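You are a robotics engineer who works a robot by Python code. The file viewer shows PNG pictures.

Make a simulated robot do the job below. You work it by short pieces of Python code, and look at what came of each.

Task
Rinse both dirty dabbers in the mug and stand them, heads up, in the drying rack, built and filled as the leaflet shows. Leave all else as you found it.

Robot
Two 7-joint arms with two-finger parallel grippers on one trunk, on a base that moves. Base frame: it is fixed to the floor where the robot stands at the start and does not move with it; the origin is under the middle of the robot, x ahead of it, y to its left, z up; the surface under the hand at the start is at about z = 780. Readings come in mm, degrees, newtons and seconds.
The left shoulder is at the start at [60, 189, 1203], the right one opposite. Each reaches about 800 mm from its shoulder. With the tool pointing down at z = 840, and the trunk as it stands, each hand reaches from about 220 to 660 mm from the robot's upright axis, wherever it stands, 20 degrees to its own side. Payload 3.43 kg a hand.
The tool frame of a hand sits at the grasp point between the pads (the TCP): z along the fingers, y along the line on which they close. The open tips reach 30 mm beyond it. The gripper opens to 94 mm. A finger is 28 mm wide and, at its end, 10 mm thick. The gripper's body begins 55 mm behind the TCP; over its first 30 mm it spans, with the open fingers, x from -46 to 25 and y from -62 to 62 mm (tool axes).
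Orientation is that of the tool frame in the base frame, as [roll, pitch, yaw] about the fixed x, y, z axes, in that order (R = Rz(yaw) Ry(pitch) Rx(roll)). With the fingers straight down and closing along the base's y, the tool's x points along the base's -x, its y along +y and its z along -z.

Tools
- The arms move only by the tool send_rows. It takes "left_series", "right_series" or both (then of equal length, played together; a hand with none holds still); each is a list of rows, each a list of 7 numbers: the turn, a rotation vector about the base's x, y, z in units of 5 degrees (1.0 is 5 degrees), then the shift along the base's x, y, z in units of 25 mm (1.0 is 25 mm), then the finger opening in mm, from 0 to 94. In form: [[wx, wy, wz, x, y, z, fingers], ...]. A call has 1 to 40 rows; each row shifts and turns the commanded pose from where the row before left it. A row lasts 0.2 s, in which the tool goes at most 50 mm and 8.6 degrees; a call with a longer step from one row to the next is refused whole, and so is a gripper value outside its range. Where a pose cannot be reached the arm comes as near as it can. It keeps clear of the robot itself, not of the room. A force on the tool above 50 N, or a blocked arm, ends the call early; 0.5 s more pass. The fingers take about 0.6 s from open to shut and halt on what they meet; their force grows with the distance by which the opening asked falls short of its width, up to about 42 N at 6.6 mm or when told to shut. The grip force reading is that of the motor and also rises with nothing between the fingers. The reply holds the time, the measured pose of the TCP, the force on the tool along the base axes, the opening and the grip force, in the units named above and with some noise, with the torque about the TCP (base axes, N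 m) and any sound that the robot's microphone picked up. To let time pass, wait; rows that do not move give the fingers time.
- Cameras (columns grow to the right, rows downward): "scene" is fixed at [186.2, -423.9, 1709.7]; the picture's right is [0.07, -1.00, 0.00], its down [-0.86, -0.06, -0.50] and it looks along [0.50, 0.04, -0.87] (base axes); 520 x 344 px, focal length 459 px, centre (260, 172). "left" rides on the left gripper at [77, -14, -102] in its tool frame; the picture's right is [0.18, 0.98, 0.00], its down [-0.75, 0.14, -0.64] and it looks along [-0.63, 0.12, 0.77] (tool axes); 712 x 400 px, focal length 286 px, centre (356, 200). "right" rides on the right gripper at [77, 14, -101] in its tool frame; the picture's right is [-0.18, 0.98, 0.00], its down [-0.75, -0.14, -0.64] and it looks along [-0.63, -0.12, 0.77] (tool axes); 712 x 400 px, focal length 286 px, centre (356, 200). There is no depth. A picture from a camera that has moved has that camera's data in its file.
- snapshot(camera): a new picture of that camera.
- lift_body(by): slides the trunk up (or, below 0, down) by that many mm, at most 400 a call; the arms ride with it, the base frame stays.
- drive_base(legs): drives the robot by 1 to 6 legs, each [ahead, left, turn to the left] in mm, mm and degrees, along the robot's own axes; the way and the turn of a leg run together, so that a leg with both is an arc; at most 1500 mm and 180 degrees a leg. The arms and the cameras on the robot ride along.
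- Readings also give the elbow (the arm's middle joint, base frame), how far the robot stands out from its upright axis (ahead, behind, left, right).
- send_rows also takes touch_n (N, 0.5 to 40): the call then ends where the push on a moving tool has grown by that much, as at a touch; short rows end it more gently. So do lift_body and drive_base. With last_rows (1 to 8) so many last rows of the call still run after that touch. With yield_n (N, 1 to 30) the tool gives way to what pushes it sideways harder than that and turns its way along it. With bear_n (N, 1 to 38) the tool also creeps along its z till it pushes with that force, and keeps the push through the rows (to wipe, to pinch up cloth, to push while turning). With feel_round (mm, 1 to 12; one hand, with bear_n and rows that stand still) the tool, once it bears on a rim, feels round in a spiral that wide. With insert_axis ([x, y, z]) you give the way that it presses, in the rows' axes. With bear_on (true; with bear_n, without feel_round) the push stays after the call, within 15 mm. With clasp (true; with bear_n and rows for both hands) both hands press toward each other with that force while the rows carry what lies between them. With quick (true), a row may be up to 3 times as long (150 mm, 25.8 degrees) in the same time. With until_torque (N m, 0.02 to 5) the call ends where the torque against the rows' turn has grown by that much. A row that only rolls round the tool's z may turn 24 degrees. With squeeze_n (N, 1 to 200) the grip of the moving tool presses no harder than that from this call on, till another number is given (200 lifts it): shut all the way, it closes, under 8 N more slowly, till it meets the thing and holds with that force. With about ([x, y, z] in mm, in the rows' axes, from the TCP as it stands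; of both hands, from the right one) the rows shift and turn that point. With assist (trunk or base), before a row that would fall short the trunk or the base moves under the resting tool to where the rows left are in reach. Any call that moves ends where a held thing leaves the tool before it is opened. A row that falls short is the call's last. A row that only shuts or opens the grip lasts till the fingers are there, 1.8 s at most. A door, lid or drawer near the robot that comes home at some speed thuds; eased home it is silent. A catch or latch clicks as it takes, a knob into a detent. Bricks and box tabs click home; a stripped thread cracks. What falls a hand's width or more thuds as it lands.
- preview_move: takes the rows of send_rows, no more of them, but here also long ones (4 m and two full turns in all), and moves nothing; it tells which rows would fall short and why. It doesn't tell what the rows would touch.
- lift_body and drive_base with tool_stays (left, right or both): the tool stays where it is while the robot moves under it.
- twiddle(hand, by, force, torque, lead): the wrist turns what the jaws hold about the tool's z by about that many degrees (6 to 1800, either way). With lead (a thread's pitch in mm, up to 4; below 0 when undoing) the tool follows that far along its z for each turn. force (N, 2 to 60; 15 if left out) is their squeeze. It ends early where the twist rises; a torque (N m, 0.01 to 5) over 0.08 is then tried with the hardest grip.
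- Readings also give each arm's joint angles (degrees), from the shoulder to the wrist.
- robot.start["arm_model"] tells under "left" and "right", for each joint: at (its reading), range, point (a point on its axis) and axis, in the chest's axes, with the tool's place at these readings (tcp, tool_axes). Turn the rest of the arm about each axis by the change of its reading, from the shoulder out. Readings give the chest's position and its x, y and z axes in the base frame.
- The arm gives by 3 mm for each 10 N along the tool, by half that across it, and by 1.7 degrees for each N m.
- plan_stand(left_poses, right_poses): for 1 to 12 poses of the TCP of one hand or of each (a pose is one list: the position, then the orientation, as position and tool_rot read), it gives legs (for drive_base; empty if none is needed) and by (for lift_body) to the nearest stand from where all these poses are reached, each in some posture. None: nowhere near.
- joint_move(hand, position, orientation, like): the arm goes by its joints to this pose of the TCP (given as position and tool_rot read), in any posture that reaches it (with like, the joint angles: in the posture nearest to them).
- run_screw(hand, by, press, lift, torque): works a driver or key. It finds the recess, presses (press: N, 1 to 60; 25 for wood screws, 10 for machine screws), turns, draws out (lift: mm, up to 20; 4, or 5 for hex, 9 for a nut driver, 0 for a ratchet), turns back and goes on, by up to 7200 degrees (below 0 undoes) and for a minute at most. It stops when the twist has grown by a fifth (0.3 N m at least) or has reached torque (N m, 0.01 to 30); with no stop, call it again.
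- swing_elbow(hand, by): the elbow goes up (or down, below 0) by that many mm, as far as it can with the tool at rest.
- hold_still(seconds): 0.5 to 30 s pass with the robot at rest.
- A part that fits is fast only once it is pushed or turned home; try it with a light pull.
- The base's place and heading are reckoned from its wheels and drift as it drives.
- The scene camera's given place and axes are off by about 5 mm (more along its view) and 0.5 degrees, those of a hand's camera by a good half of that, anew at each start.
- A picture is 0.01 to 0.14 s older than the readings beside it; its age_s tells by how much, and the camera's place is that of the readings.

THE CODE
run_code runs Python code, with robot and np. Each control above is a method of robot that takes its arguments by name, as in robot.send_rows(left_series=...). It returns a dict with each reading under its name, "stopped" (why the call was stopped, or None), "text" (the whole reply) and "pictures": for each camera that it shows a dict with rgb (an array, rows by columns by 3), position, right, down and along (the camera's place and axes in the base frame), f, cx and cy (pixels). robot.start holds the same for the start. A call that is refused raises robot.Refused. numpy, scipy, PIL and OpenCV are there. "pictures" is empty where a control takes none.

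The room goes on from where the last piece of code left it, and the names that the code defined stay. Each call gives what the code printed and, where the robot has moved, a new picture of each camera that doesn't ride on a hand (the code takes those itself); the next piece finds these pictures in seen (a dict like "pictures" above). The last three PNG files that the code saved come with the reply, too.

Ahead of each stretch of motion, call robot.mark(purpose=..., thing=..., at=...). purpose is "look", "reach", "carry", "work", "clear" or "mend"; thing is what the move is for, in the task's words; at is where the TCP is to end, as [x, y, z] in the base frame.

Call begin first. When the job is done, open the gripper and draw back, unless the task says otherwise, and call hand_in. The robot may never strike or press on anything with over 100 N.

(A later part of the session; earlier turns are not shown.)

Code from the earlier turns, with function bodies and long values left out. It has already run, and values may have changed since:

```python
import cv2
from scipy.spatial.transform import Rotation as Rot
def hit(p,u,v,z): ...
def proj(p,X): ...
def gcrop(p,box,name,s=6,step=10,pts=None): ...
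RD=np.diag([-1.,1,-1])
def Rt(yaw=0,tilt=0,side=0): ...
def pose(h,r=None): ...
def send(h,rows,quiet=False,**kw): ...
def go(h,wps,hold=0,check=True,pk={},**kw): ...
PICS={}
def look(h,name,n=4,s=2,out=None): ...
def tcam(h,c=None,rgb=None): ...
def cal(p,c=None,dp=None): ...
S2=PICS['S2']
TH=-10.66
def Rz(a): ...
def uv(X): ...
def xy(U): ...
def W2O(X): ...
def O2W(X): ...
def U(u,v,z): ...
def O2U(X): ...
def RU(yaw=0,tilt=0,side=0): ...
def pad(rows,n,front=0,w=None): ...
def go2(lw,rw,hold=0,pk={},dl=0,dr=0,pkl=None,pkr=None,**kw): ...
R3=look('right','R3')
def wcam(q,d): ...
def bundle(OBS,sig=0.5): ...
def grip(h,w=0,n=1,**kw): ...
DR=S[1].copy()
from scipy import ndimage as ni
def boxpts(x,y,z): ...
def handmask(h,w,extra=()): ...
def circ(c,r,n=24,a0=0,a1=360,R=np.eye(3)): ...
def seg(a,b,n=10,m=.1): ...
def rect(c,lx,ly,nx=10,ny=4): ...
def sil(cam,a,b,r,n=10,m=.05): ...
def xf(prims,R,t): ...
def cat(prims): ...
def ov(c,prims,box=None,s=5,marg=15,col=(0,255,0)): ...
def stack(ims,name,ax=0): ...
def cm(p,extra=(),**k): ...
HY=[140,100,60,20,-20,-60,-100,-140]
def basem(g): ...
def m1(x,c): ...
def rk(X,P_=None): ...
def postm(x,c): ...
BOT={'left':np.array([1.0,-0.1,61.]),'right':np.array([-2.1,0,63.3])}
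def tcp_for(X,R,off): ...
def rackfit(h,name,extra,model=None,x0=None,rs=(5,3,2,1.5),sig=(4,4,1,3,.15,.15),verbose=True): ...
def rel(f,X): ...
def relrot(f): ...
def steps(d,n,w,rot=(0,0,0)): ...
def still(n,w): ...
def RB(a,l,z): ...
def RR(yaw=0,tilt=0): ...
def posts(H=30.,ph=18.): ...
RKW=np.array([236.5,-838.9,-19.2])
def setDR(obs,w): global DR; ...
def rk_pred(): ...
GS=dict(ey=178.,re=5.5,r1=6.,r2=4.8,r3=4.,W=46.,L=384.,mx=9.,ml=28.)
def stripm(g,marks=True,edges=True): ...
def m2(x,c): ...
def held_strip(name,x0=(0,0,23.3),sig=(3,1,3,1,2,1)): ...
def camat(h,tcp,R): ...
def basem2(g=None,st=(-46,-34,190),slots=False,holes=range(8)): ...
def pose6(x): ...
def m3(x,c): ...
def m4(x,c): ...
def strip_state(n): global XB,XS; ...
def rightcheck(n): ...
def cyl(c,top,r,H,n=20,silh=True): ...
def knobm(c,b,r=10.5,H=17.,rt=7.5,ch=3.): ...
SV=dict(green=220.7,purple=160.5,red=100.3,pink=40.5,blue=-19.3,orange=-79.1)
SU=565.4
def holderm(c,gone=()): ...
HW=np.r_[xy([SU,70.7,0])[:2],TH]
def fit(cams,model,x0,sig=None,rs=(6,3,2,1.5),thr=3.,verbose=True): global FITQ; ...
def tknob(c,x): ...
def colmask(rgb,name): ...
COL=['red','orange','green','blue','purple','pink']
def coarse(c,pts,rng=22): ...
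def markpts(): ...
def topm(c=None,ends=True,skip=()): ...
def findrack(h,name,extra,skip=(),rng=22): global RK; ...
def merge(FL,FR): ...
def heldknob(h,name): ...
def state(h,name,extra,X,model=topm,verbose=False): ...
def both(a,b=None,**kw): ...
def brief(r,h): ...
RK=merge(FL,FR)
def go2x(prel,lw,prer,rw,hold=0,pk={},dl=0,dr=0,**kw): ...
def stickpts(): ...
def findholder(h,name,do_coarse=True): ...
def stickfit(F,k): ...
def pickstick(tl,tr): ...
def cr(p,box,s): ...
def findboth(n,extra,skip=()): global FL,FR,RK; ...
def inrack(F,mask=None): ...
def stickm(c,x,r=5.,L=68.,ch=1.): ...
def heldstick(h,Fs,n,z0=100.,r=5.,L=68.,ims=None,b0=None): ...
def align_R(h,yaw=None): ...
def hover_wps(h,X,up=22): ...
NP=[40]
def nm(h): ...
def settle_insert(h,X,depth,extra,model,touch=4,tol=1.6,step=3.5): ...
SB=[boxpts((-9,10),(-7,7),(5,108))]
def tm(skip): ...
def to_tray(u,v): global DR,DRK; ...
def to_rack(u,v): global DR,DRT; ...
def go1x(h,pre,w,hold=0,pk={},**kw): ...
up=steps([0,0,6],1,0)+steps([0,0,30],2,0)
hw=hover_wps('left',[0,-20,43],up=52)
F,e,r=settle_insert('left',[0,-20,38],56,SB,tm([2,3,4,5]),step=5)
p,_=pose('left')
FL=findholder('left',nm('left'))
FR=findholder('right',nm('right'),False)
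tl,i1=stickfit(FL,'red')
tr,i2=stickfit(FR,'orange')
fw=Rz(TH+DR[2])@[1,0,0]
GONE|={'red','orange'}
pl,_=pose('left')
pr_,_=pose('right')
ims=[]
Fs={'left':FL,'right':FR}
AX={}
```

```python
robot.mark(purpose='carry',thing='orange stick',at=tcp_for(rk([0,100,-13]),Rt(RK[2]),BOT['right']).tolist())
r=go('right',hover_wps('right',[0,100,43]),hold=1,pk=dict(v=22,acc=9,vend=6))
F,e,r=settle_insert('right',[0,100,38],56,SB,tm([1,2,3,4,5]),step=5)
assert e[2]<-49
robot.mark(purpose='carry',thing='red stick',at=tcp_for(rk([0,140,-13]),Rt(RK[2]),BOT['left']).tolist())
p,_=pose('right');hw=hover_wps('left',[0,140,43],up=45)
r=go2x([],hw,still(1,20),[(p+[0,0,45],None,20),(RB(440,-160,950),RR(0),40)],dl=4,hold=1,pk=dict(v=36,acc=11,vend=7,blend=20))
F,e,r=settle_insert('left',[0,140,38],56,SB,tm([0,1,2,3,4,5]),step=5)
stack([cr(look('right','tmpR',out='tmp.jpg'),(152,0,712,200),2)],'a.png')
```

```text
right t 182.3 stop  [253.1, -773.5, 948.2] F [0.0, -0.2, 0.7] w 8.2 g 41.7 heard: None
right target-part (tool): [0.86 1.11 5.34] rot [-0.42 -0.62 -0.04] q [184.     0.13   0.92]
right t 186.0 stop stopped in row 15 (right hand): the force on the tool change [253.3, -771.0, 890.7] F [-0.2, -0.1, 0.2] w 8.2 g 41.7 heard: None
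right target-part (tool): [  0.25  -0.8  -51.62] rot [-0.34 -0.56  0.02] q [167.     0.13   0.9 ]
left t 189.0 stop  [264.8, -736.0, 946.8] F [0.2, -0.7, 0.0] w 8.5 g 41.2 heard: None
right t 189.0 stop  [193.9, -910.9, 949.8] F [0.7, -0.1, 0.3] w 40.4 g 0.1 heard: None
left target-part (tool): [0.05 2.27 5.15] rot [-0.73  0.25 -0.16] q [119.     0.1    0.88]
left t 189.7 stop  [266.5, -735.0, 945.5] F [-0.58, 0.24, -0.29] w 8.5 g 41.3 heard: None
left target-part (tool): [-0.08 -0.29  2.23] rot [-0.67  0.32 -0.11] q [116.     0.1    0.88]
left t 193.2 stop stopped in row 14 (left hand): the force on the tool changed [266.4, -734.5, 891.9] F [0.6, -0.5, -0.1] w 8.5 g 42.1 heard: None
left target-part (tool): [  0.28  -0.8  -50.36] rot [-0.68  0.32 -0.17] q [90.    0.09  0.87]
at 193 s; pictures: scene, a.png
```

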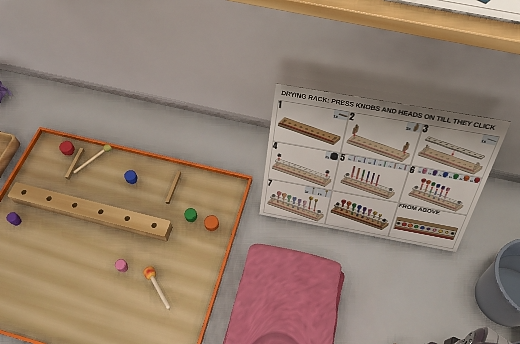

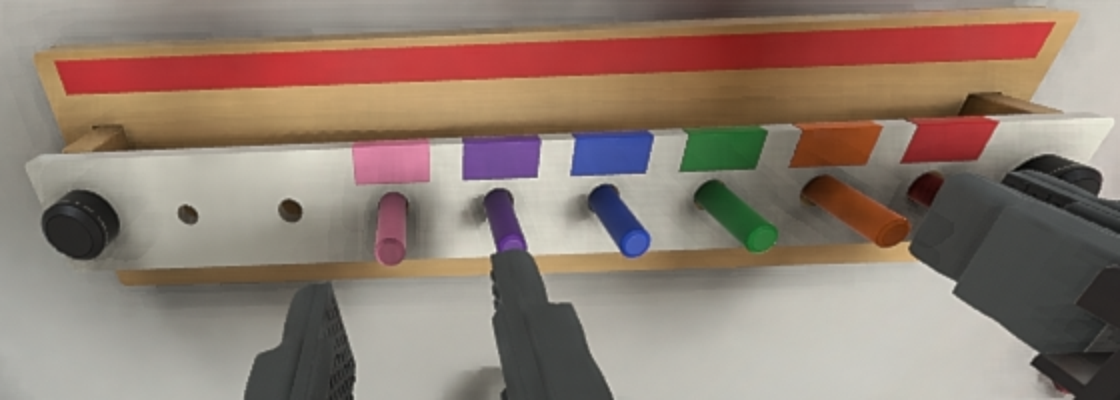

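```python
robot.mark(purpose='clear',thing='red stick',at=RB(480,164,950).tolist())
p,_=pose('left');YL,YR=-75,70
r=go2x(still(1,20),[(p+[0,0,42],None,20),(RB(480,164,950),RR(YL),46)],[],[(RB(470,-167,950),RR(YR),42)],dr=2,pk=dict(acc=13,blend=12))
# stick tops in the rack frame, from both cameras
def topm2(c=None,holes=(6,7)):
    pr=topm(skip=[i for i in range(8) if i not in holes])
    pr+=rect([-41,0,0],12,380,4,60)
    return pr
def both_fit(extra,model=topm2):
    global FL,FR
    FL=rackfit('left',nm('left'),extra,model,RK,rs=(4,3,2,1.5),sig=(3,3,.5,1.5,.2,.3));FR=rackfit('right',nm('right'),extra,model,RK,rs=(4,3,2,1.5),sig=(3,3,.5,1.5,.2,.3))
both_fit([])
def stopm(c,x,y):
    top=np.array([x[0],y+x[1],x[2]]);mid=np.array([x[3],y+x[4],40]);d=c['position']-top;a=np.degrees(np.arctan2(d[1],d[0]))
    return [circ(top-[0,0,.9],4.9,10,a+100,a+260),circ(top,3.9,16)]+sil(c,top-[0,0,2],mid,4.85,8)
TOP={}
def sticktop(k,Fs,extra=(),z=80.5,sz=2.,ims=None):
    y=HY[COL.index(k)];cs=[inrack(F,F['c']['mask']) for F in Fs];x0=TOP.get(k,np.array([0,0,z,0,0]))
    x=fit(cs,lambda x,c:stopm(c,x,y),x0,sig=[3,3,sz,.7,.7],rs=(6,4,2,1.5,1.5),thr=2);TOP[k]=x
    if ims is not None:
        for c in cs:
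            try: ims.append(ov(c,stopm(c,x,y),s=5,marg=8))
            except Exception: pass
    return np.array([x[0],y+x[1],x[2]])
ims=[]
for k in COL: sticktop(k,[FL,FR],ims=ims)
stack(ims,'b.png',1)
stack([ov(FL['c'],FL['pr'],(230,0,480,260),3),ov(FR['c'],FR['pr'],(230,0,480,260),3)],'a.png',1)
```

```text
left t 196.5 stop  [306.7, -602.6, 950.6] F [0.2, 0.0, 0.4] w 46.3 g 0.0 heard: None
right t 196.5 stop  [223.1, -922.9, 951.9] F [0.1, -0.6, 0.6] w 41.1 g 0.1 heard: None
fit [ 215.19 -860.1   -21.63  800.66   -0.05   -0.  ] n 4 med 0.1 inl 1.0
fit [ 213.54 -862.02  -21.79  803.27   -0.15    0.36] n 147 med 0.1 inl 0.94
numpy/_core/fromnumeric.py:3860: RuntimeWarning: Mean of empty slice.
  return _methods._mean(a, axis=axis, dtype=dtype,
numpy/_core/_methods.py:144: RuntimeWarning: invalid value encountered in scalar divide
  ret = ret.dtype.type(ret / rcount)
fit [ 0.   0.  80.5  0.   0. ] n 0 med nan inl nan
fit [ 0.   0.  80.5  0.   0. ] n 0 med nan inl nan
fit [ 0.   0.  80.5  0.   0. ] n 0 med nan inl nan
fit [ 0.   0.  80.5  0.   0. ] n 0 med nan inl nan
fit [ 0.   0.  80.5  0.   0. ] n 0 med nan inl nan
fit [-1.08 -0.68 80.71 -0.77 -0.2 ] n 41 med 0.17 inl 0.66
at 196 s; pictures: scene, a.png
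```

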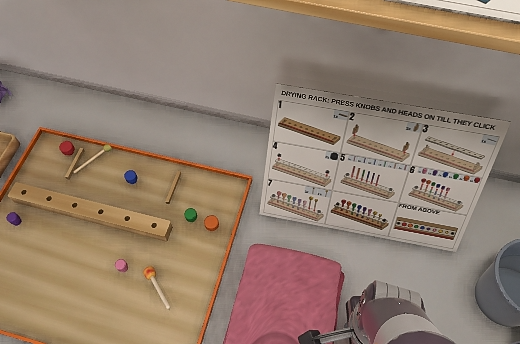

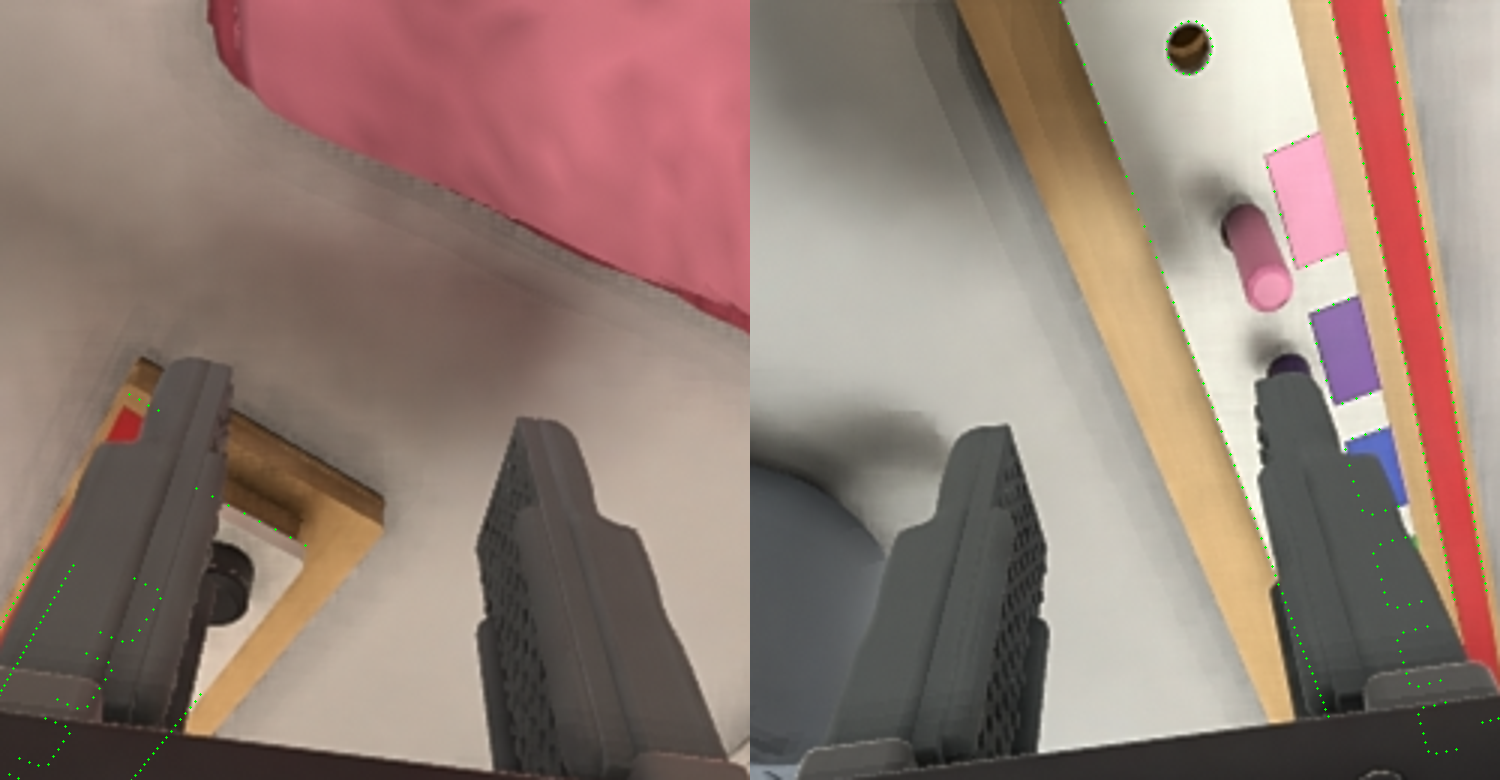

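```python
import warnings;warnings.filterwarnings('ignore')
def refit(name,extra,model,x0):
    c=cm(PICS[name],extra)
    x=fit([c],lambda x,c:xf(model(c),*pose6(x)),np.r_[x0,0,0],sig=(3,3,.5,1.5,.2,.3),rs=(4,3,2,1.5));R,t=pose6(x)
    return dict(c=c,x=x,R=R,t=t,pr=xf(model(c),R,t))
F=refit('tmpR',[],topm2,RK);TOP={};ims=[]
for k in COL[1:]: sticktop(k,[F],sz=.01,ims=ims)
stack(ims,'b.png',1)
HP_=dict(red=(698,189),purple=(508,218),pink=(471,-44),blue=(665,17),green=(611,-142),orange=(605,-191))
robot.mark(purpose='reach',thing='red and green heads',at=U(698,189,830).tolist())
r=to_tray(135,25)
r=go2([(U(698,189,895),RU(YL),46)],[(U(611,-142,895),RU(YR),42)],hold=1,pk=dict(v=35,acc=12,vend=9))
pL=look('left',nm('left'),out='tmp.jpg');pR=look('right',nm('right'),out='tmp.jpg');cL=cm(pL);cR=cm(pR)
stack([ov(cL,[circ(U(698,189,813),15)],(200,0,500,260),3),ov(cR,[circ(U(611,-142,813),13)],(200,0,500,260),3)],'a.png',1)
```

```text
fit [ 213.84 -861.97  -21.88  801.01    0.03    0.1 ] n 293 med 0.17 inl 0.91
fit [-1.53  1.22 80.5  -1.38  0.75] n 41 med 0.25 inl 0.85
fit [-1.15 -0.48 80.5  -0.38  0.37] n 41 med 0.31 inl 0.78
fit [-0.94 -0.9  80.5   0.17 -0.16] n 41 med 0.17 inl 0.8
fit [ 0.12 -0.64 80.5   0.06 -0.19] n 13 med 0.12 inl 0.92
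fit [-1.11 -0.22 80.5  -0.22 -0.41] n 41 med 0.51 inl 0.61
drive None t 200.3 [136.91  34.69   0.  ] -0.020591503057735494 {} w 46.3 41.1
left t 202.4 stop  [742.2, 12.3, 896.0] F [-1.3, -0.1, 0.0] w 46.3 g 0.1 heard: None
right t 202.4 stop  [583.0, -288.7, 894.6] F [0.1, -0.9, -0.3] w 41.1 g 0.1 heard: None
at 202 s; pictures: scene, b.png, a.png
```

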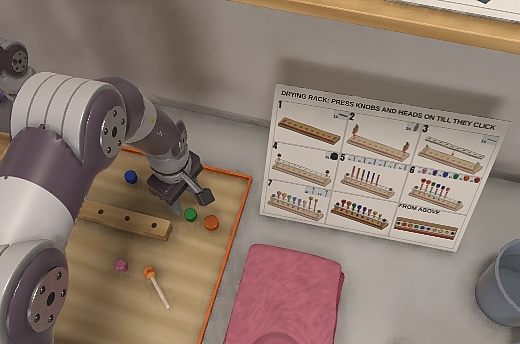

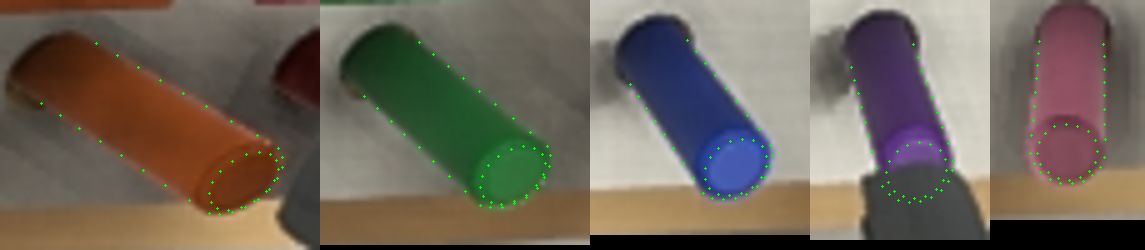

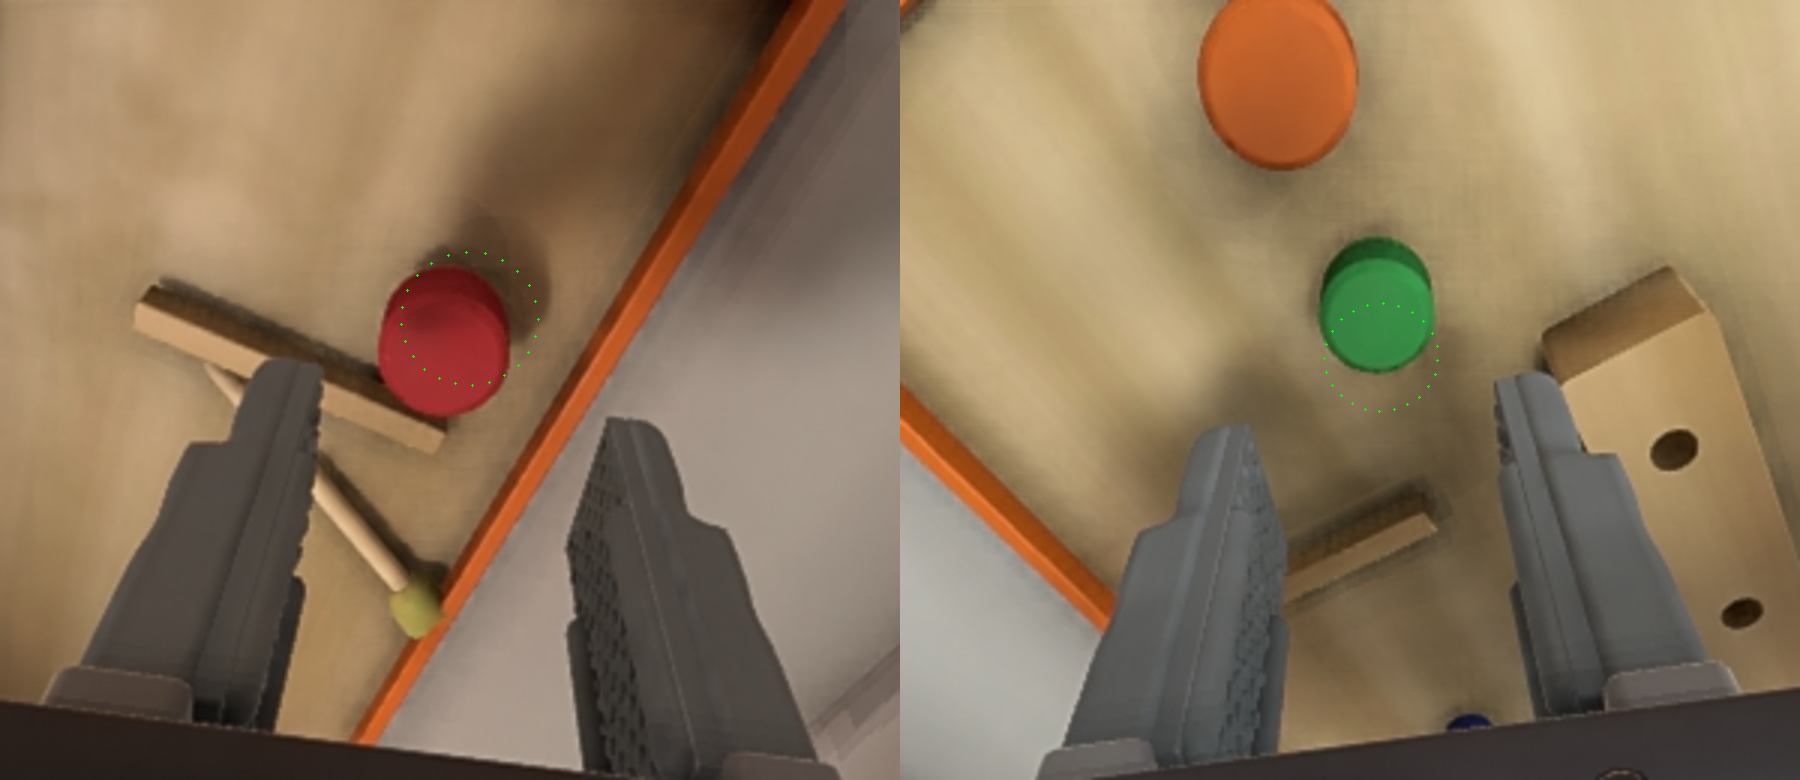

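```python
ZH=813.5
def headm(c,top,r,Hc=14.,R=np.eye(3),ch=1.,neck=None,side=True):
    top=np.asarray(top,float);d=R.T@(c['position']-top);a=np.degrees(np.arctan2(d[1],d[0]))
    pr=[circ([0,0,-ch],r,16,a+(80 if side else 130),a+(280 if side else 230)),circ([0,0,-Hc],r,12,a-60,a+60),circ([0,0,0],r-ch,8,a-50,a+50)]
    if neck: pr+=[circ([0,0,-neck[1]],neck[0],8,a-50,a+50)]
    return xf(pr,R,top)
def findhead(c,k,guess,r=None,ims=None):
    r0=r or HR[k]
    P_=np.array([guess+[rr*r0*np.cos(a),rr*r0*np.sin(a),0] for a in np.arange(0,6.28,.5) for rr in(.5,.9)]+[guess+[.85*r0*np.cos(a),.85*r0*np.sin(a),-12] for a in np.arange(0,6.28,.5)])
    s,d=coarse(c,[(k,P_)],20);g=guess+[d[0],d[1],0]
    m=lambda x,c:headm(c,[x[0],x[1],ZH],x[2],x[3])
    x=fit([c],m,[g[0],g[1],r0,14],sig=[3,3,1.5,2],rs=(4,3,2,1.5),thr=2)
    if ims is not None: ims.append(ov(c,m(x,c),s=6))
    return np.array([x[0],x[1],ZH]),x[2]
HR=dict(red=15,orange=15,green=13,blue=13,purple=11,pink=11);ims=[]
tl,rl=findhead(cL,'red',U(698,189,ZH),ims=ims);tr,rr=findhead(cR,'green',U(611,-142,ZH),ims=ims)
def setDR2(a,aw,b,bw):
    aw=xy([*aw,0]);bw=xy([*bw,0]);ang=lambda d:np.degrees(np.arctan2(d[1],d[0]))
    setDR(np.r_[(a[:2]+b[:2])/2,ang(a-b)],np.r_[(aw[:2]+bw[:2])/2,ang(aw-bw)])
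setDR2(tl,HP_['red'],tr,HP_['green']);print(DR)
ims+=[cr(PICS['R0'],(580,200,635,245),6),cr(PICS['L3'],(105,150,165,200),6)]
stack(ims,'a.png',1)
```

```text
fit [739.59   7.3   15.18  13.57] n 36 med 0.18 inl 0.92
fit [ 577.63 -294.69   13.51   11.16] n 36 med 0.27 inl 0.78
[ 16.66 -14.01  -2.82]
at 202 s; pictures: a.png
```

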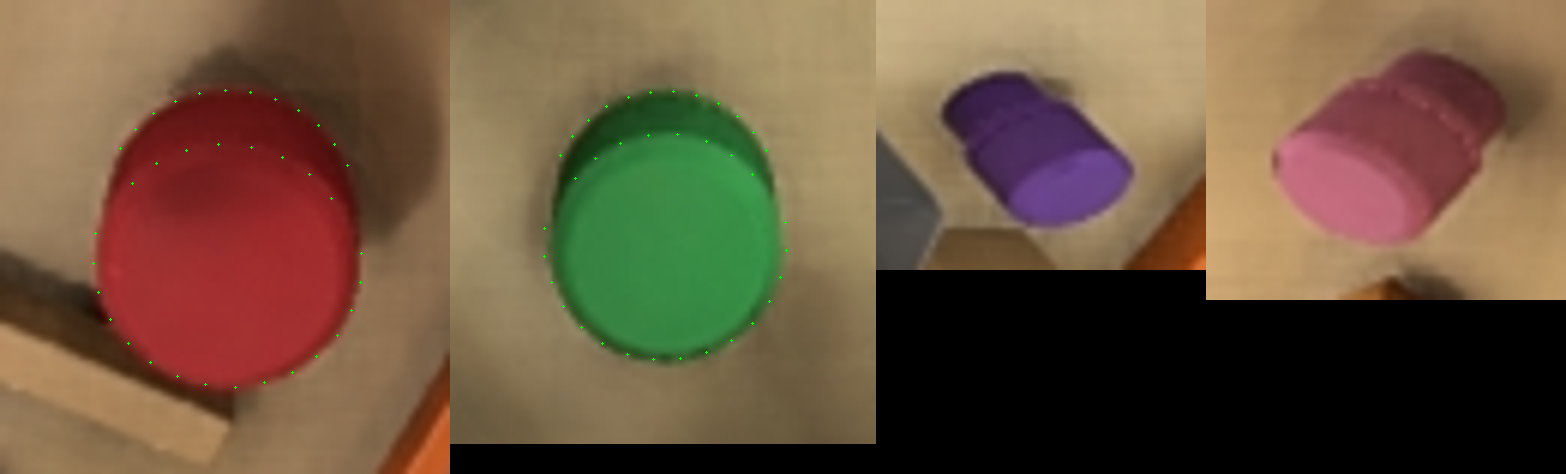

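```python
for z in(800,805):
    print([np.round(O2U(hit(cL,200+u/3,v/3,z)),1) for u,v in[(555,380),(622,280),(490,490)]])
print(O2U(tl),O2U(tr))
print([O2U(hit(cal(R3),u,v,803)) for u,v in[(227,199),(635,243)]],[uv(hit(cal(S2),u,v,803)) for u,v in[(39.5,127),(252.7,177)]])
gcrop(pL,(340,60,440,180),'a.png',7)
```

```text
[array([727.5, 190.1, 800. ]), array([728.9, 218.1, 800. ]), array([727.7, 154.5, 800. ])]
[array([725.9, 192. , 805. ]), array([727.3, 219.3, 805. ]), array([726.1, 157.4, 805. ])]
[698.05 189.21 813.5 ] [ 610.95 -142.21  813.5 ]
[array([ 726.4 , -193.26,  803.  ]), array([700.64, 323.46, 803.  ])] [array([738.4 , 283.33, 803.  ]), array([ 737.49, -244.29,  803.  ])]
at 202 s; pictures: a.png
```

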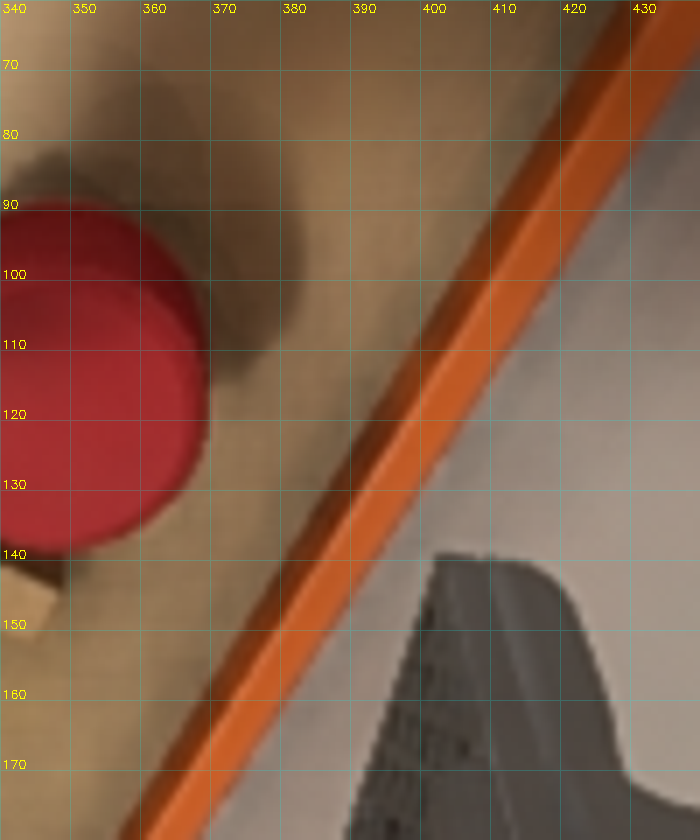

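```python
HR['green']=13.2
def pickheads(T,Y,Wd,K):
    a={h:np.r_[T[h][:2],831.] for h in T}
    wp=lambda h:[(a[h]+[0,0,35],RU(Y[h]),Wd[h]),(a[h],None,Wd[h])] if h in T else None
    r=go2x([],wp('left'),[],wp('right'),hold=1,pk=dict(v=22,acc=9,vend=5,blend=12));ims=[];E={}
    for h in T:
        c=cm(look(h,nm(h),out='tmp.jpg'));m=lambda x,c:headm(c,x,HR[K[h]],13.,ch=1.5)
        x=fit([c],m,T[h],sig=[2,2,2],rs=(5,3,2,1.5),thr=2);E[h]=c['R'].T@(x-c['tcp']);print(h,E[h]);ims.append(ov(c,m(x,c),(290,90,420,220),4))
    stack(ims,'a.png',1);return E
fw=Rz(TH+DR[2])@[1,0,0]
robot.mark(purpose='reach',thing='red and green heads',at=[tl[0],tl[1],831])
E=pickheads({'left':tl-.7*fw,'right':tr},{'left':-88,'right':YR},{'left':38,'right':38},{'left':'red','right':'green'})
```

```text
left t 204.1 stop  [739.1, 7.5, 830.8] F [0.4, 1.1, -0.6] w 37.6 g 0.0 heard: None
right t 204.1 stop  [577.1, -294.8, 830.2] F [-0.1, 0.0, -0.4] w 37.5 g 0.0 heard: None
fit [740.85   9.68 816.46] n 29 med 0.37 inl 0.76
left [ 2.24  0.82 14.62]
fit [ 578.11 -295.78  815.48] n 30 med 0.25 inl 0.7
right [ 1.16 -1.41 14.73]
at 204 s; pictures: scene, a.png
```

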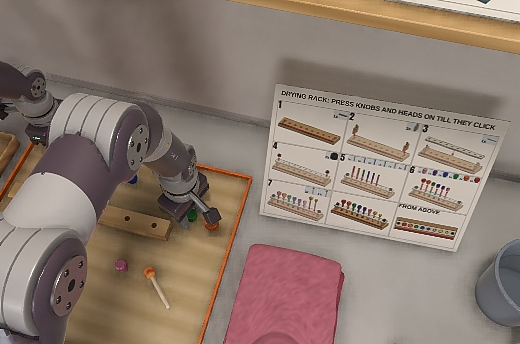

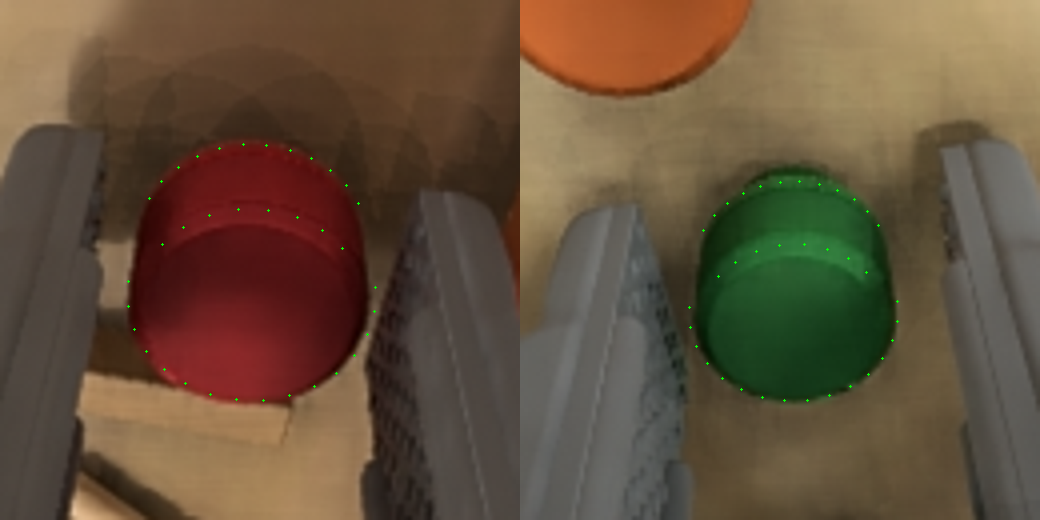

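```python
def headm2(c,top,r,Hc=14.,ch=2.,R=np.eye(3),neck=None,side=True):
    top=np.asarray(top,float);d=R.T@(c['position']-top);a=np.degrees(np.arctan2(d[1],d[0]))
    pr=[circ([0,0,-ch],r,14,a+(85 if side else 140),a+(275 if side else 220)),circ([0,0,-Hc],r,12,a-55,a+55),circ([0,0,0],r-ch,8,a-45,a+45),circ([0,0,-ch],r,8,a-45,a+45)]
    if neck: pr+=[circ([0,0,-neck[1]],neck[0],6,a-25,a+25)]
    return xf(pr,R,top)
ims=[]
for h,k,c1,t in(('left','red',cL,tl),('right','green',cR,tr)):
    c2=cm(PICS[h[0].upper()+str(NP[0]-(1 if h=='left' else 0))])
    m=lambda x,c:headm2(c,x[:3]+(x[6:9] if c is c2 else 0),*x[3:6])
    x=fit([c1,c2],m,[*t,HR[k],14,2,0,0,0],sig=[2,2,2,1,2,.5,.7,.7,.7],rs=(2,1.5,1.5),thr=1.5);print(c2['R'].T@(x[:3]+x[6:9]-c2['tcp']));ims.append(ov(c2,m(x,c2),(310,110,400,200),5))
stack(ims,'b.png',1)
r=both(still(1,0));ZG={h:pose(h)[0][2] for h in('left','right')}
robot.mark(purpose='carry',thing='red and green heads',at=RB(465,120,985).tolist())
pl,_=pose('left');pr_,_=pose('right')
r=go2x([],[(pl+[0,0,45],None,0),(RB(463,128,985),RR(-88),0)],[],[(pr_+[0,0,45],None,0),(RB(440,-85,985),RR(72),0)],pk=dict(acc=12,blend=15))
r=to_rack(-55,-770)
pL=look('left',nm('left'),out='tmp.jpg');pR=look('right',nm('right'),out='tmp.jpg')
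stack([cr(pL,(200,0,520,260),2),cr(pR,(200,0,520,260),2)],'a.png',1)
```

```text
fit [739.71   6.82 814.44  14.85  17.55   1.81   0.61   0.4    0.27] n 81 med 0.1 inl 0.96
[-0.28  0.78 16.37]
fit [ 577.85 -294.4   813.51   12.94   14.38    0.04    0.65   -0.65   -0.02] n 81 med 0.08 inl 0.98
[ 0.35 -1.34 16.72]
left t 204.7 stop  [739.2, 7.0, 830.3] F [0.18, -0.16, -0.12] w 28.3 g 41.9 heard: None
right t 204.7 stop  [578.9, -294.4, 829.5] F [0.16, 0.09, -0.27] w 24.6 g 42.2 heard: None
left t 206.7 stop  [640.2, 13.9, 985.7] F [-0.6, 0.4, -0.2] w 28.3 g 42.6 heard: None
right t 206.7 stop  [569.1, -189.5, 987.5] F [-0.9, 0.2, -1.3] w 24.6 g 42.2 heard: None
drive None t 211.5 [ -52.83 -771.72    0.  ] -0.4206144994884795 {} w 28.3 24.6
at 211 s; pictures: scene, b.png, a.png
```

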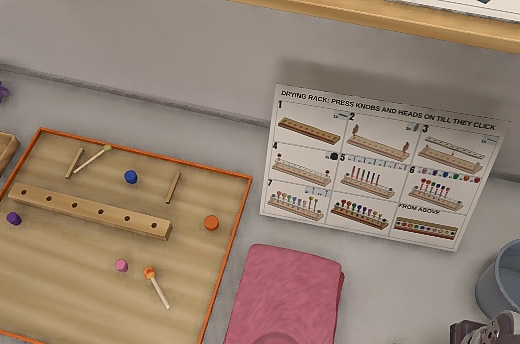

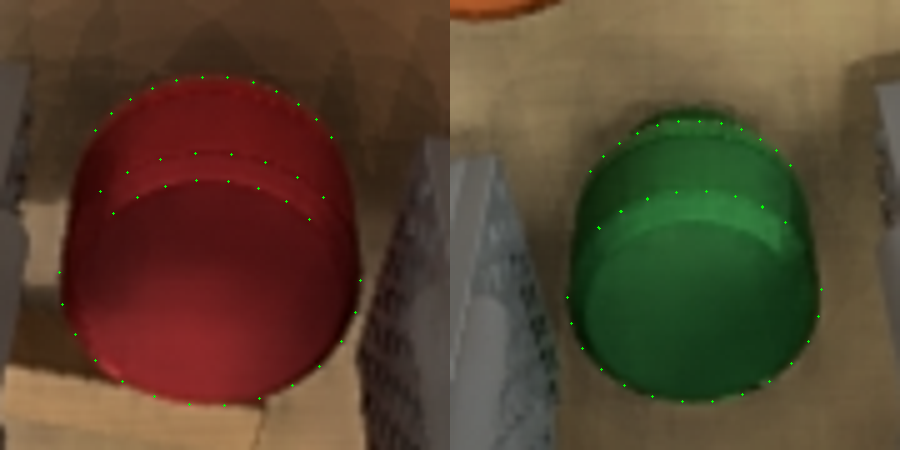

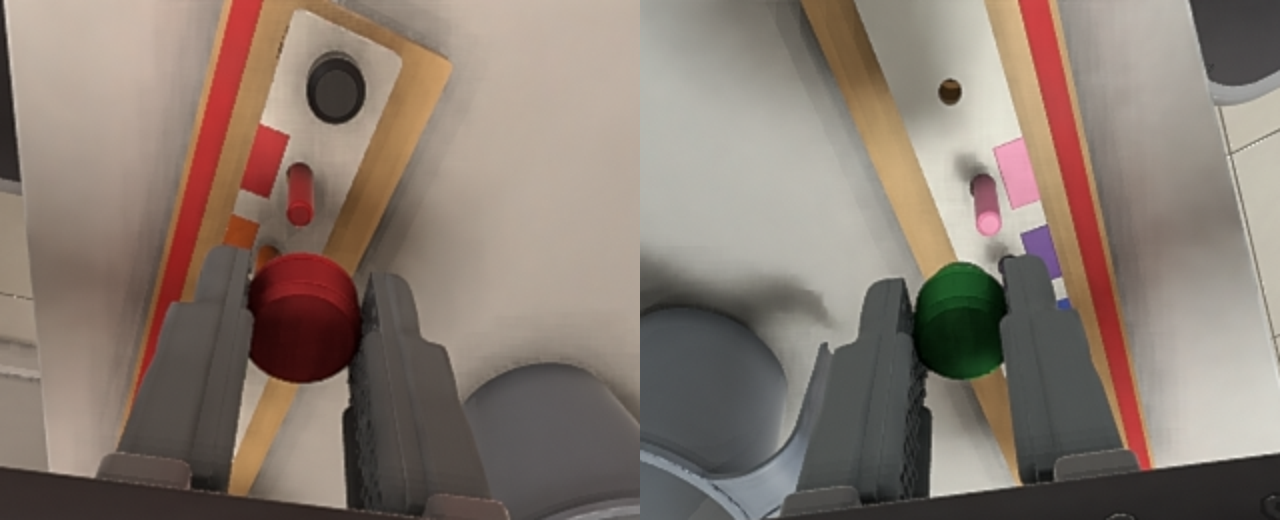

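```python
def topm3(c,holes=(6,7)):
    pr=topm2(c,holes)+rect([0,0,0],100,396,8,60)+xf(rect([0,0,0],44,392,8,60)[3:],np.eye(3),[0,0,38.])
    return pr
def occl(F0,c,heads):
    m=np.zeros((400,712),np.uint8);R=Rz(F0[2]);t=np.array([F0[0],F0[1],F0[3]]);B=[]
    B+=[boxpts((-7,7),(y-7,y+7),(38,82)) for y in HY[:6]]+[boxpts((-12,12),(s*178-12,s*178+12),(38,56)) for s in(-1,1)]
    B+=[boxpts((-HR[k]-1,HR[k]+1),(HY[COL.index(k)]-HR[k]-1,HY[COL.index(k)]+HR[k]+1),(66,97)) for k in heads]
    for b in B:
        W=b@R.T+t
        if ((W-c['position'])@c['along']>20).all(): cv2.fillConvexPoly(m,cv2.convexHull(np.round(proj(c,W)).astype(np.int32)),1)
    return m>0
HEADS=[]
HB=[boxpts((-17,18),(-16,16),(13,34)),boxpts((-10,11),(-10,10),(30,44))]
def rfit(h,x0=None,extra=HB,rs=(4,3,2,1.5),name=None,verbose=True):
    p=PICS[name] if name else look(h,nm(h),out='tmp.jpg');c=cm(p,extra);x0=RK if x0 is None else x0
    c2=dict(c);c2['mask']=c['mask']|occl(x0,c,HEADS)
    x=fit([c2],lambda x,c:xf(topm3(c),*pose6(x)),np.r_[x0[:4],0,0],sig=(3,3,.6,1.2,.2,.25),rs=rs,verbose=verbose);R,t=pose6(x)
    return dict(c=c,x=x,R=R,t=t,pr=xf(topm3(c),R,t))
def coarse2(ps):
    x0=rk_pred();R=Rz(x0[2]);t=[x0[0],x0[1],x0[3]];tot=None
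    pts=markpts()+[('red',np.array([[a,y,0.] for a in(-45.5,-41,-36.5) for y in np.arange(-185,186,15)]))]
    g=np.arange(-24,24.1,1.);Sx=np.zeros((len(g),len(g)));DX,DY=np.meshgrid(g,g,indexing='ij');Dd=np.stack([DX,DY,0*DX],-1)
    for p in ps:
        c=cm(p,HB)
        for n,P_ in pts:
            M=ni.gaussian_filter((colmask(c['rgb'],n)&~c['mask']).astype(float),1.2);W=(P_@R.T+t)[None,None]+Dd[:,:,None]
            q=proj(c,W).astype(int);k=(q[...,0]>=0)&(q[...,0]<712)&(q[...,1]>=0)&(q[...,1]<400)&((W-c['position'])@c['along']>0)
            Sx+=(M[np.clip(q[...,1],0,399),np.clip(q[...,0],0,711)]*k).sum(-1)
    i=np.unravel_index(np.argmax(Sx-1e-3*(DX**2+DY**2)),Sx.shape);x0[:2]+=[g[i[0]],g[i[1]]];print('coarse',round(Sx[i]),g[i[0]],g[i[1]]);return x0
def heldhead(h,k,name=None,ims=None,zb=None):
    p=PICS[name or (h[0].upper()+str(max(int(n[1:]) for n in PICS if n[0]==h[0].upper() and n[1:].isdigit())))];t=tcam(h,rgb=p['rgb'])
    def m(x,c): return headm2(c,x[:3],HR[k],16.5,1.8,Rot.from_euler('y',x[3],degrees=True).as_matrix()@RD,side=False)
    zt=ZG[h]-788-26.5
    x=fit([t],m,[0,0,zt,0],sig=[2,.5,.7,.7],rs=(4,2.5,1.5,1.5),thr=1.5)
    R=Rot.from_euler('y',x[3],degrees=True).as_matrix();BOT[h]=x[:3]+R@[0,0,26.5];AX[h]=None;print(h,'neck bottom',BOT[h])
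    if ims is not None: ims.append(ov(t,m(x,t),(310,110,400,200),4))
HR['green']=13.
x0=coarse2([pL,pR]);FL=rfit('left',x0,name='L%d'%(NP[0]-1));FR=rfit('right',x0,name='R%d'%NP[0]);RK=merge(FL,FR);setDR(RK,RKW)
ims=[];heldhead('left','red',ims=ims);heldhead('right','green',ims=ims)
print(sticktop('red',[FL],sz=.01,ims=ims));t0=TOP['pink'].copy();print(sticktop('pink',[FR],sz=.01,ims=ims),t0)
stack(ims,'b.png',1)
stack([ov(FL['c'],FL['pr'],(260,0,460,200),3),ov(FR['c'],FR['pr'],(260,0,460,200),3)],'a.png',1)
```

```text
coarse 69 -1.0 -11.0
fit [ 213.05 -874.88  -22.1   800.95   -0.08   -0.17] n 101 med 0.11 inl 0.97
fit [ 212.88 -874.    -22.3   801.78   -0.02    0.53] n 239 med 0.11 inl 0.98
fit [-0.93  0.17 16.47  0.78] n 42 med 0.14 inl 0.93
left neck bottom [-0.57  0.17 42.97]
fit [-0.27 -0.19 15.95  0.81] n 40 med 0.22 inl 0.9
right neck bottom [ 0.1  -0.19 42.45]
fit [ 0.67  0.67 80.5   0.15  0.02] n 41 med 0.32 inl 0.68
[  0.67 140.67  80.5 ]
fit [-1.25 -0.78 80.5  -0.7  -0.38] n 42 med 0.22 inl 0.67
[ -1.25 -60.78  80.5 ] [-1.11 -0.22 80.5  -0.22 -0.41]
at 211 s; pictures: b.png, a.png
```

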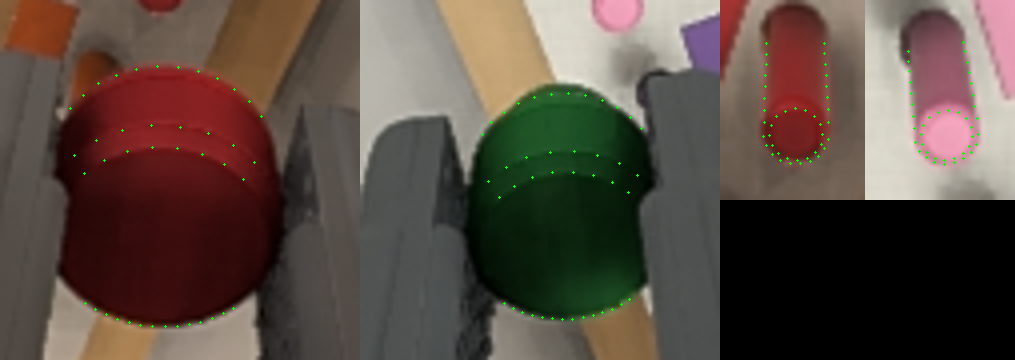

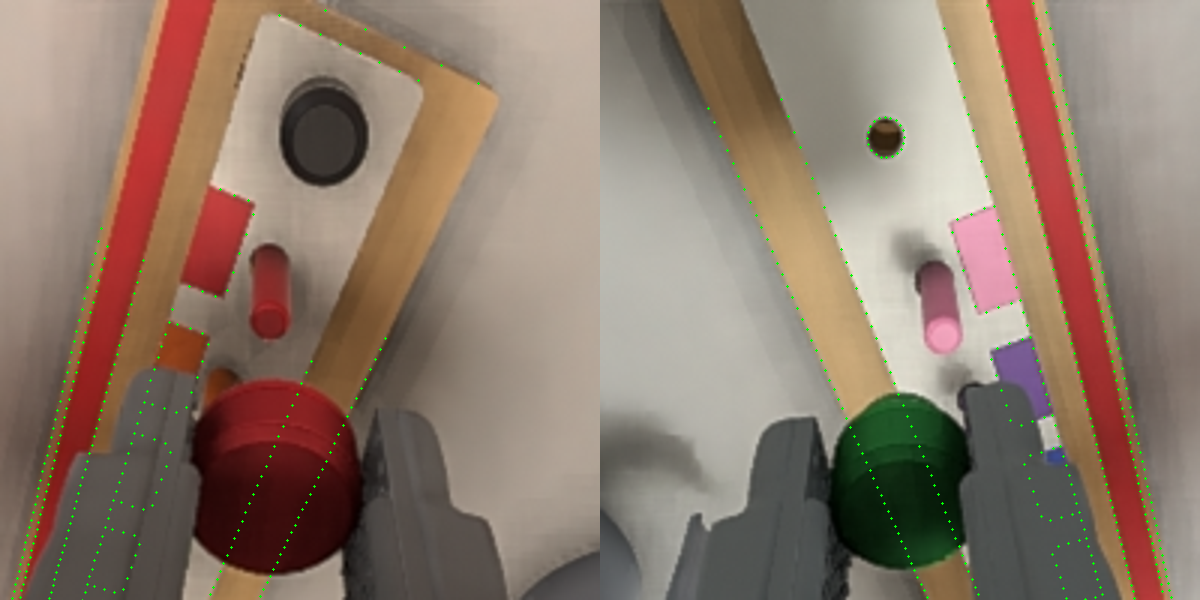

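```python
def topof(k): x=TOP[k];return np.array([x[0],HY[COL.index(k)]+x[1],x[2]])
def head_R(h): return Rt(RK[2]+(-79 if h=='left' else 81))
def head_hover(h,k,dz=6,up=22):
    R=head_R(h);t=tcp_for(rk(topof(k)+[0,0,dz]),R,BOT[h]);return [(t+[0,0,up],R,0),(t,R,0)]
def hstate(h,k):
    F=rfit(h,verbose=False);e=rel(F,topof(k))-BOT[h];print(h,'top-neck (tool):',e,'q',np.round(FITQ,2),'rack',F['x']);return F,e
def head_insert(h,k,tol=1.2,touch=8):
    F,e=hstate(h,k)
    if np.hypot(e[0],e[1])>tol:
        r=send(h,steps(F['c']['R']@[e[0],e[1],max(0,e[2]-3)],1,0)+still(2,0));F,e=hstate(h,k)
    r=send(h,steps(F['c']['R']@[e[0],e[1],max(0,e[2]-2.5)],1,0)+still(1,0)+steps([0,0,-22],11,0),touch_n=touch)
    F,e=hstate(h,k);return F,e,r
robot.mark(purpose='work',thing='red head',at=(head_hover('left','red')[1][0]-[0,0,18]).tolist())
r=go('left',head_hover('left','red'),hold=1,pk=dict(v=22,acc=9,vend=6))
F,e,r=head_insert('left','red')
stack([ov(F['c'],F['pr'],(260,0,460,200),3)],'a.png',1)
```

```text
left t 212.8 stop  [267.4, -743.0, 931.5] F [0.8, 0.0, 0.3] w 28.3 g 41.9 heard: None
left top-neck (tool): [-0.67 -0.05  6.82] q [82.    0.12  0.99] rack [ 213.65 -874.35  -21.97  801.21   -0.11    0.01]
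left t 215.3 stop stopped in row 10 (left hand): the force on the tool changed [267.4, -746.2, 919.0] F [-0.2, -1.1, 0.0] w 28.3 g 41.8 heard: None
left top-neck (tool): [ 1.27 -0.24 -7.18] q [81.    0.1   0.96] rack [ 213.57 -875.54  -22.17  802.64   -0.12    0.32]
at 215 s; pictures: scene, a.png
```

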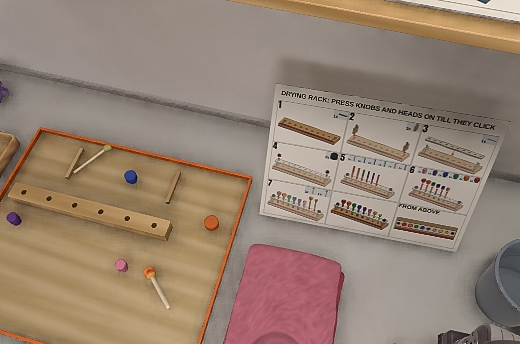

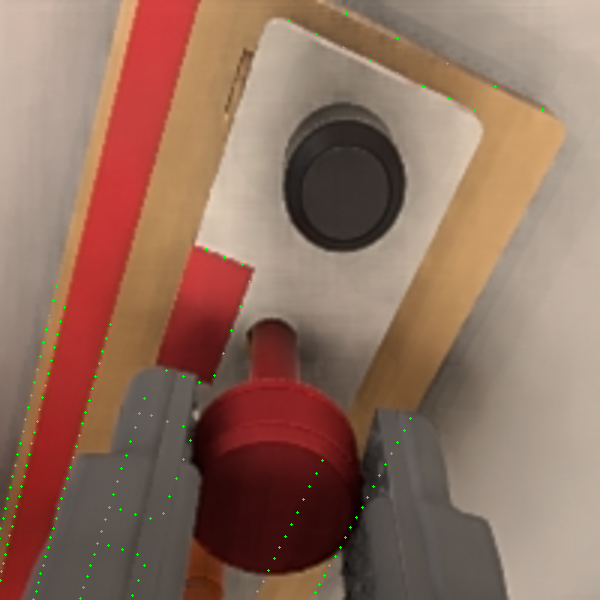

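```python
def lng(x,z,y0=-192,y1=192,n=70): return seg([x,y0,z],[x,y1,z],n,0)
def topm3(c,holes=(6,7)):
    g=GS;pr=[circ([0,HY[i],38],{6:4.8,7:3.9}[i],20) for i in holes]
    pr+=[lng(22,38),lng(-22,38),lng(50,0),lng(-50,0),lng(-47,0,-188,188),lng(-35,0,-188,188)]
    for s in(-1,1): pr+=[seg([-18,s*195,38],[18,s*195,38],10,0),seg([-46,s*198,0],[46,s*198,0],16,0),seg([-46,s*190,0],[-36,s*190,0],4,0)]
    for y in HY[:6]: pr+=[seg([-9,y-14,38],[-9,y+14,38],6)]+[seg([-9,y+s*14,38],[-22,y+s*14,38],6,.12) for s in(-1,1)]
    return pr
for n in(NP[0]-1,NP[0]):
    F=rfit('left',name='L%d'%n);print(rel(F,topof('red'))-BOT['left'])
r=send('left',steps([0,0,-12],8,0),touch_n=20)
F,e=hstate('left','red')
```

```text
fit [ 213.48 -874.32  -22.09  801.48   -0.11   -0.62] n 143 med 0.13 inl 0.94
[-0.58 -0.79  6.53]
fit [ 213.96 -874.68  -22.16  802.63   -0.12    0.31] n 143 med 0.11 inl 0.94
[ 2.19 -0.06 -7.17]
left t 217.7 stop stopped in row 8 (left hand): the force on the tool changed  [266.7, -743.8, 913.5] F [0.2, 1.1, 2.6] w 28.3 g 42.3 heard: snap
left top-neck (tool): [  1.56  -0.09 -11.38] q [142.     0.12   0.94] rack [ 213.6  -873.08  -22.21  802.     -0.07    0.42]
at 218 s; pictures: scene
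```

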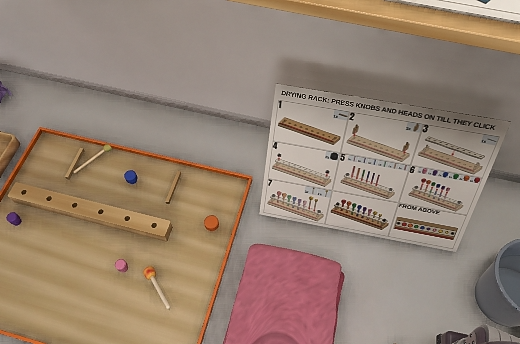

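```python
HEADS.append('red')
def head_insert(h,k,tol=1.2,touch=20):
    F,e=hstate(h,k)
    if np.hypot(e[0],e[1])>tol:
        r=send(h,steps(F['c']['R']@[e[0],e[1],max(0,e[2]-3)],1,0)+still(2,0));F,e=hstate(h,k)
    r=send(h,steps(F['c']['R']@[e[0],e[1],max(0,e[2]-2.5)],1,0)+still(1,0)+steps([0,0,-9],4,0),touch_n=4)
    if r['stopped']:
        F,e=hstate(h,k)
        if e[2]>-3: print('on the rim');return F,e,r
    r=send(h,steps([0,0,-16],8,0),touch_n=touch)
    F,e=hstate(h,k);return F,e,r
robot.mark(purpose='work',thing='green head',at=(head_hover('right','green')[1][0]-[0,0,18]).tolist())
p,_=pose('left')
r=go2x(still(1,38),[(p+[0,0,35],None,38),(RB(415,215,965),RR(-88),34)],[],head_hover('right','green',up=35),dr=3,hold=1,pk=dict(v=32,acc=11,vend=7,blend=15))
F,e,r=head_insert('right','green')
stack([ov(F['c'],F['pr'],(260,0,460,200),3)],'a.png',1)
```

```text
left t 221.1 stop  [240.2, -643.2, 963.9] F [-1.4, 0.1, -0.3] w 33.8 g 0.1 heard: None
right t 221.1 stop  [234.1, -818.8, 929.7] F [-1.3, 0.1, 0.2] w 24.6 g 42.4 heard: None
right top-neck (tool): [-0.23 -0.16  4.78] q [145.     0.11   1.  ] rack [ 211.71 -873.91  -22.17  802.19    0.05    0.59]
right t 222.6 stop  [234.7, -818.5, 919.8] F [-0.1, -0.4, 3.1] w 24.6 g 41.8 heard: None
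right t 225.0 stop stopped in row 8 (right hand): the force on the tool changed [239.3, -818.4, 912.6] F [-0.2, -0.2, 2.7] w 24.6 g 41.9 heard: snap
right top-neck (tool): [  2.28   2.02 -11.69] q [152.     0.12   1.  ] rack [ 213.1  -873.92  -22.2   801.31    0.09    0.77]
at 225 s; pictures: scene, a.png
```

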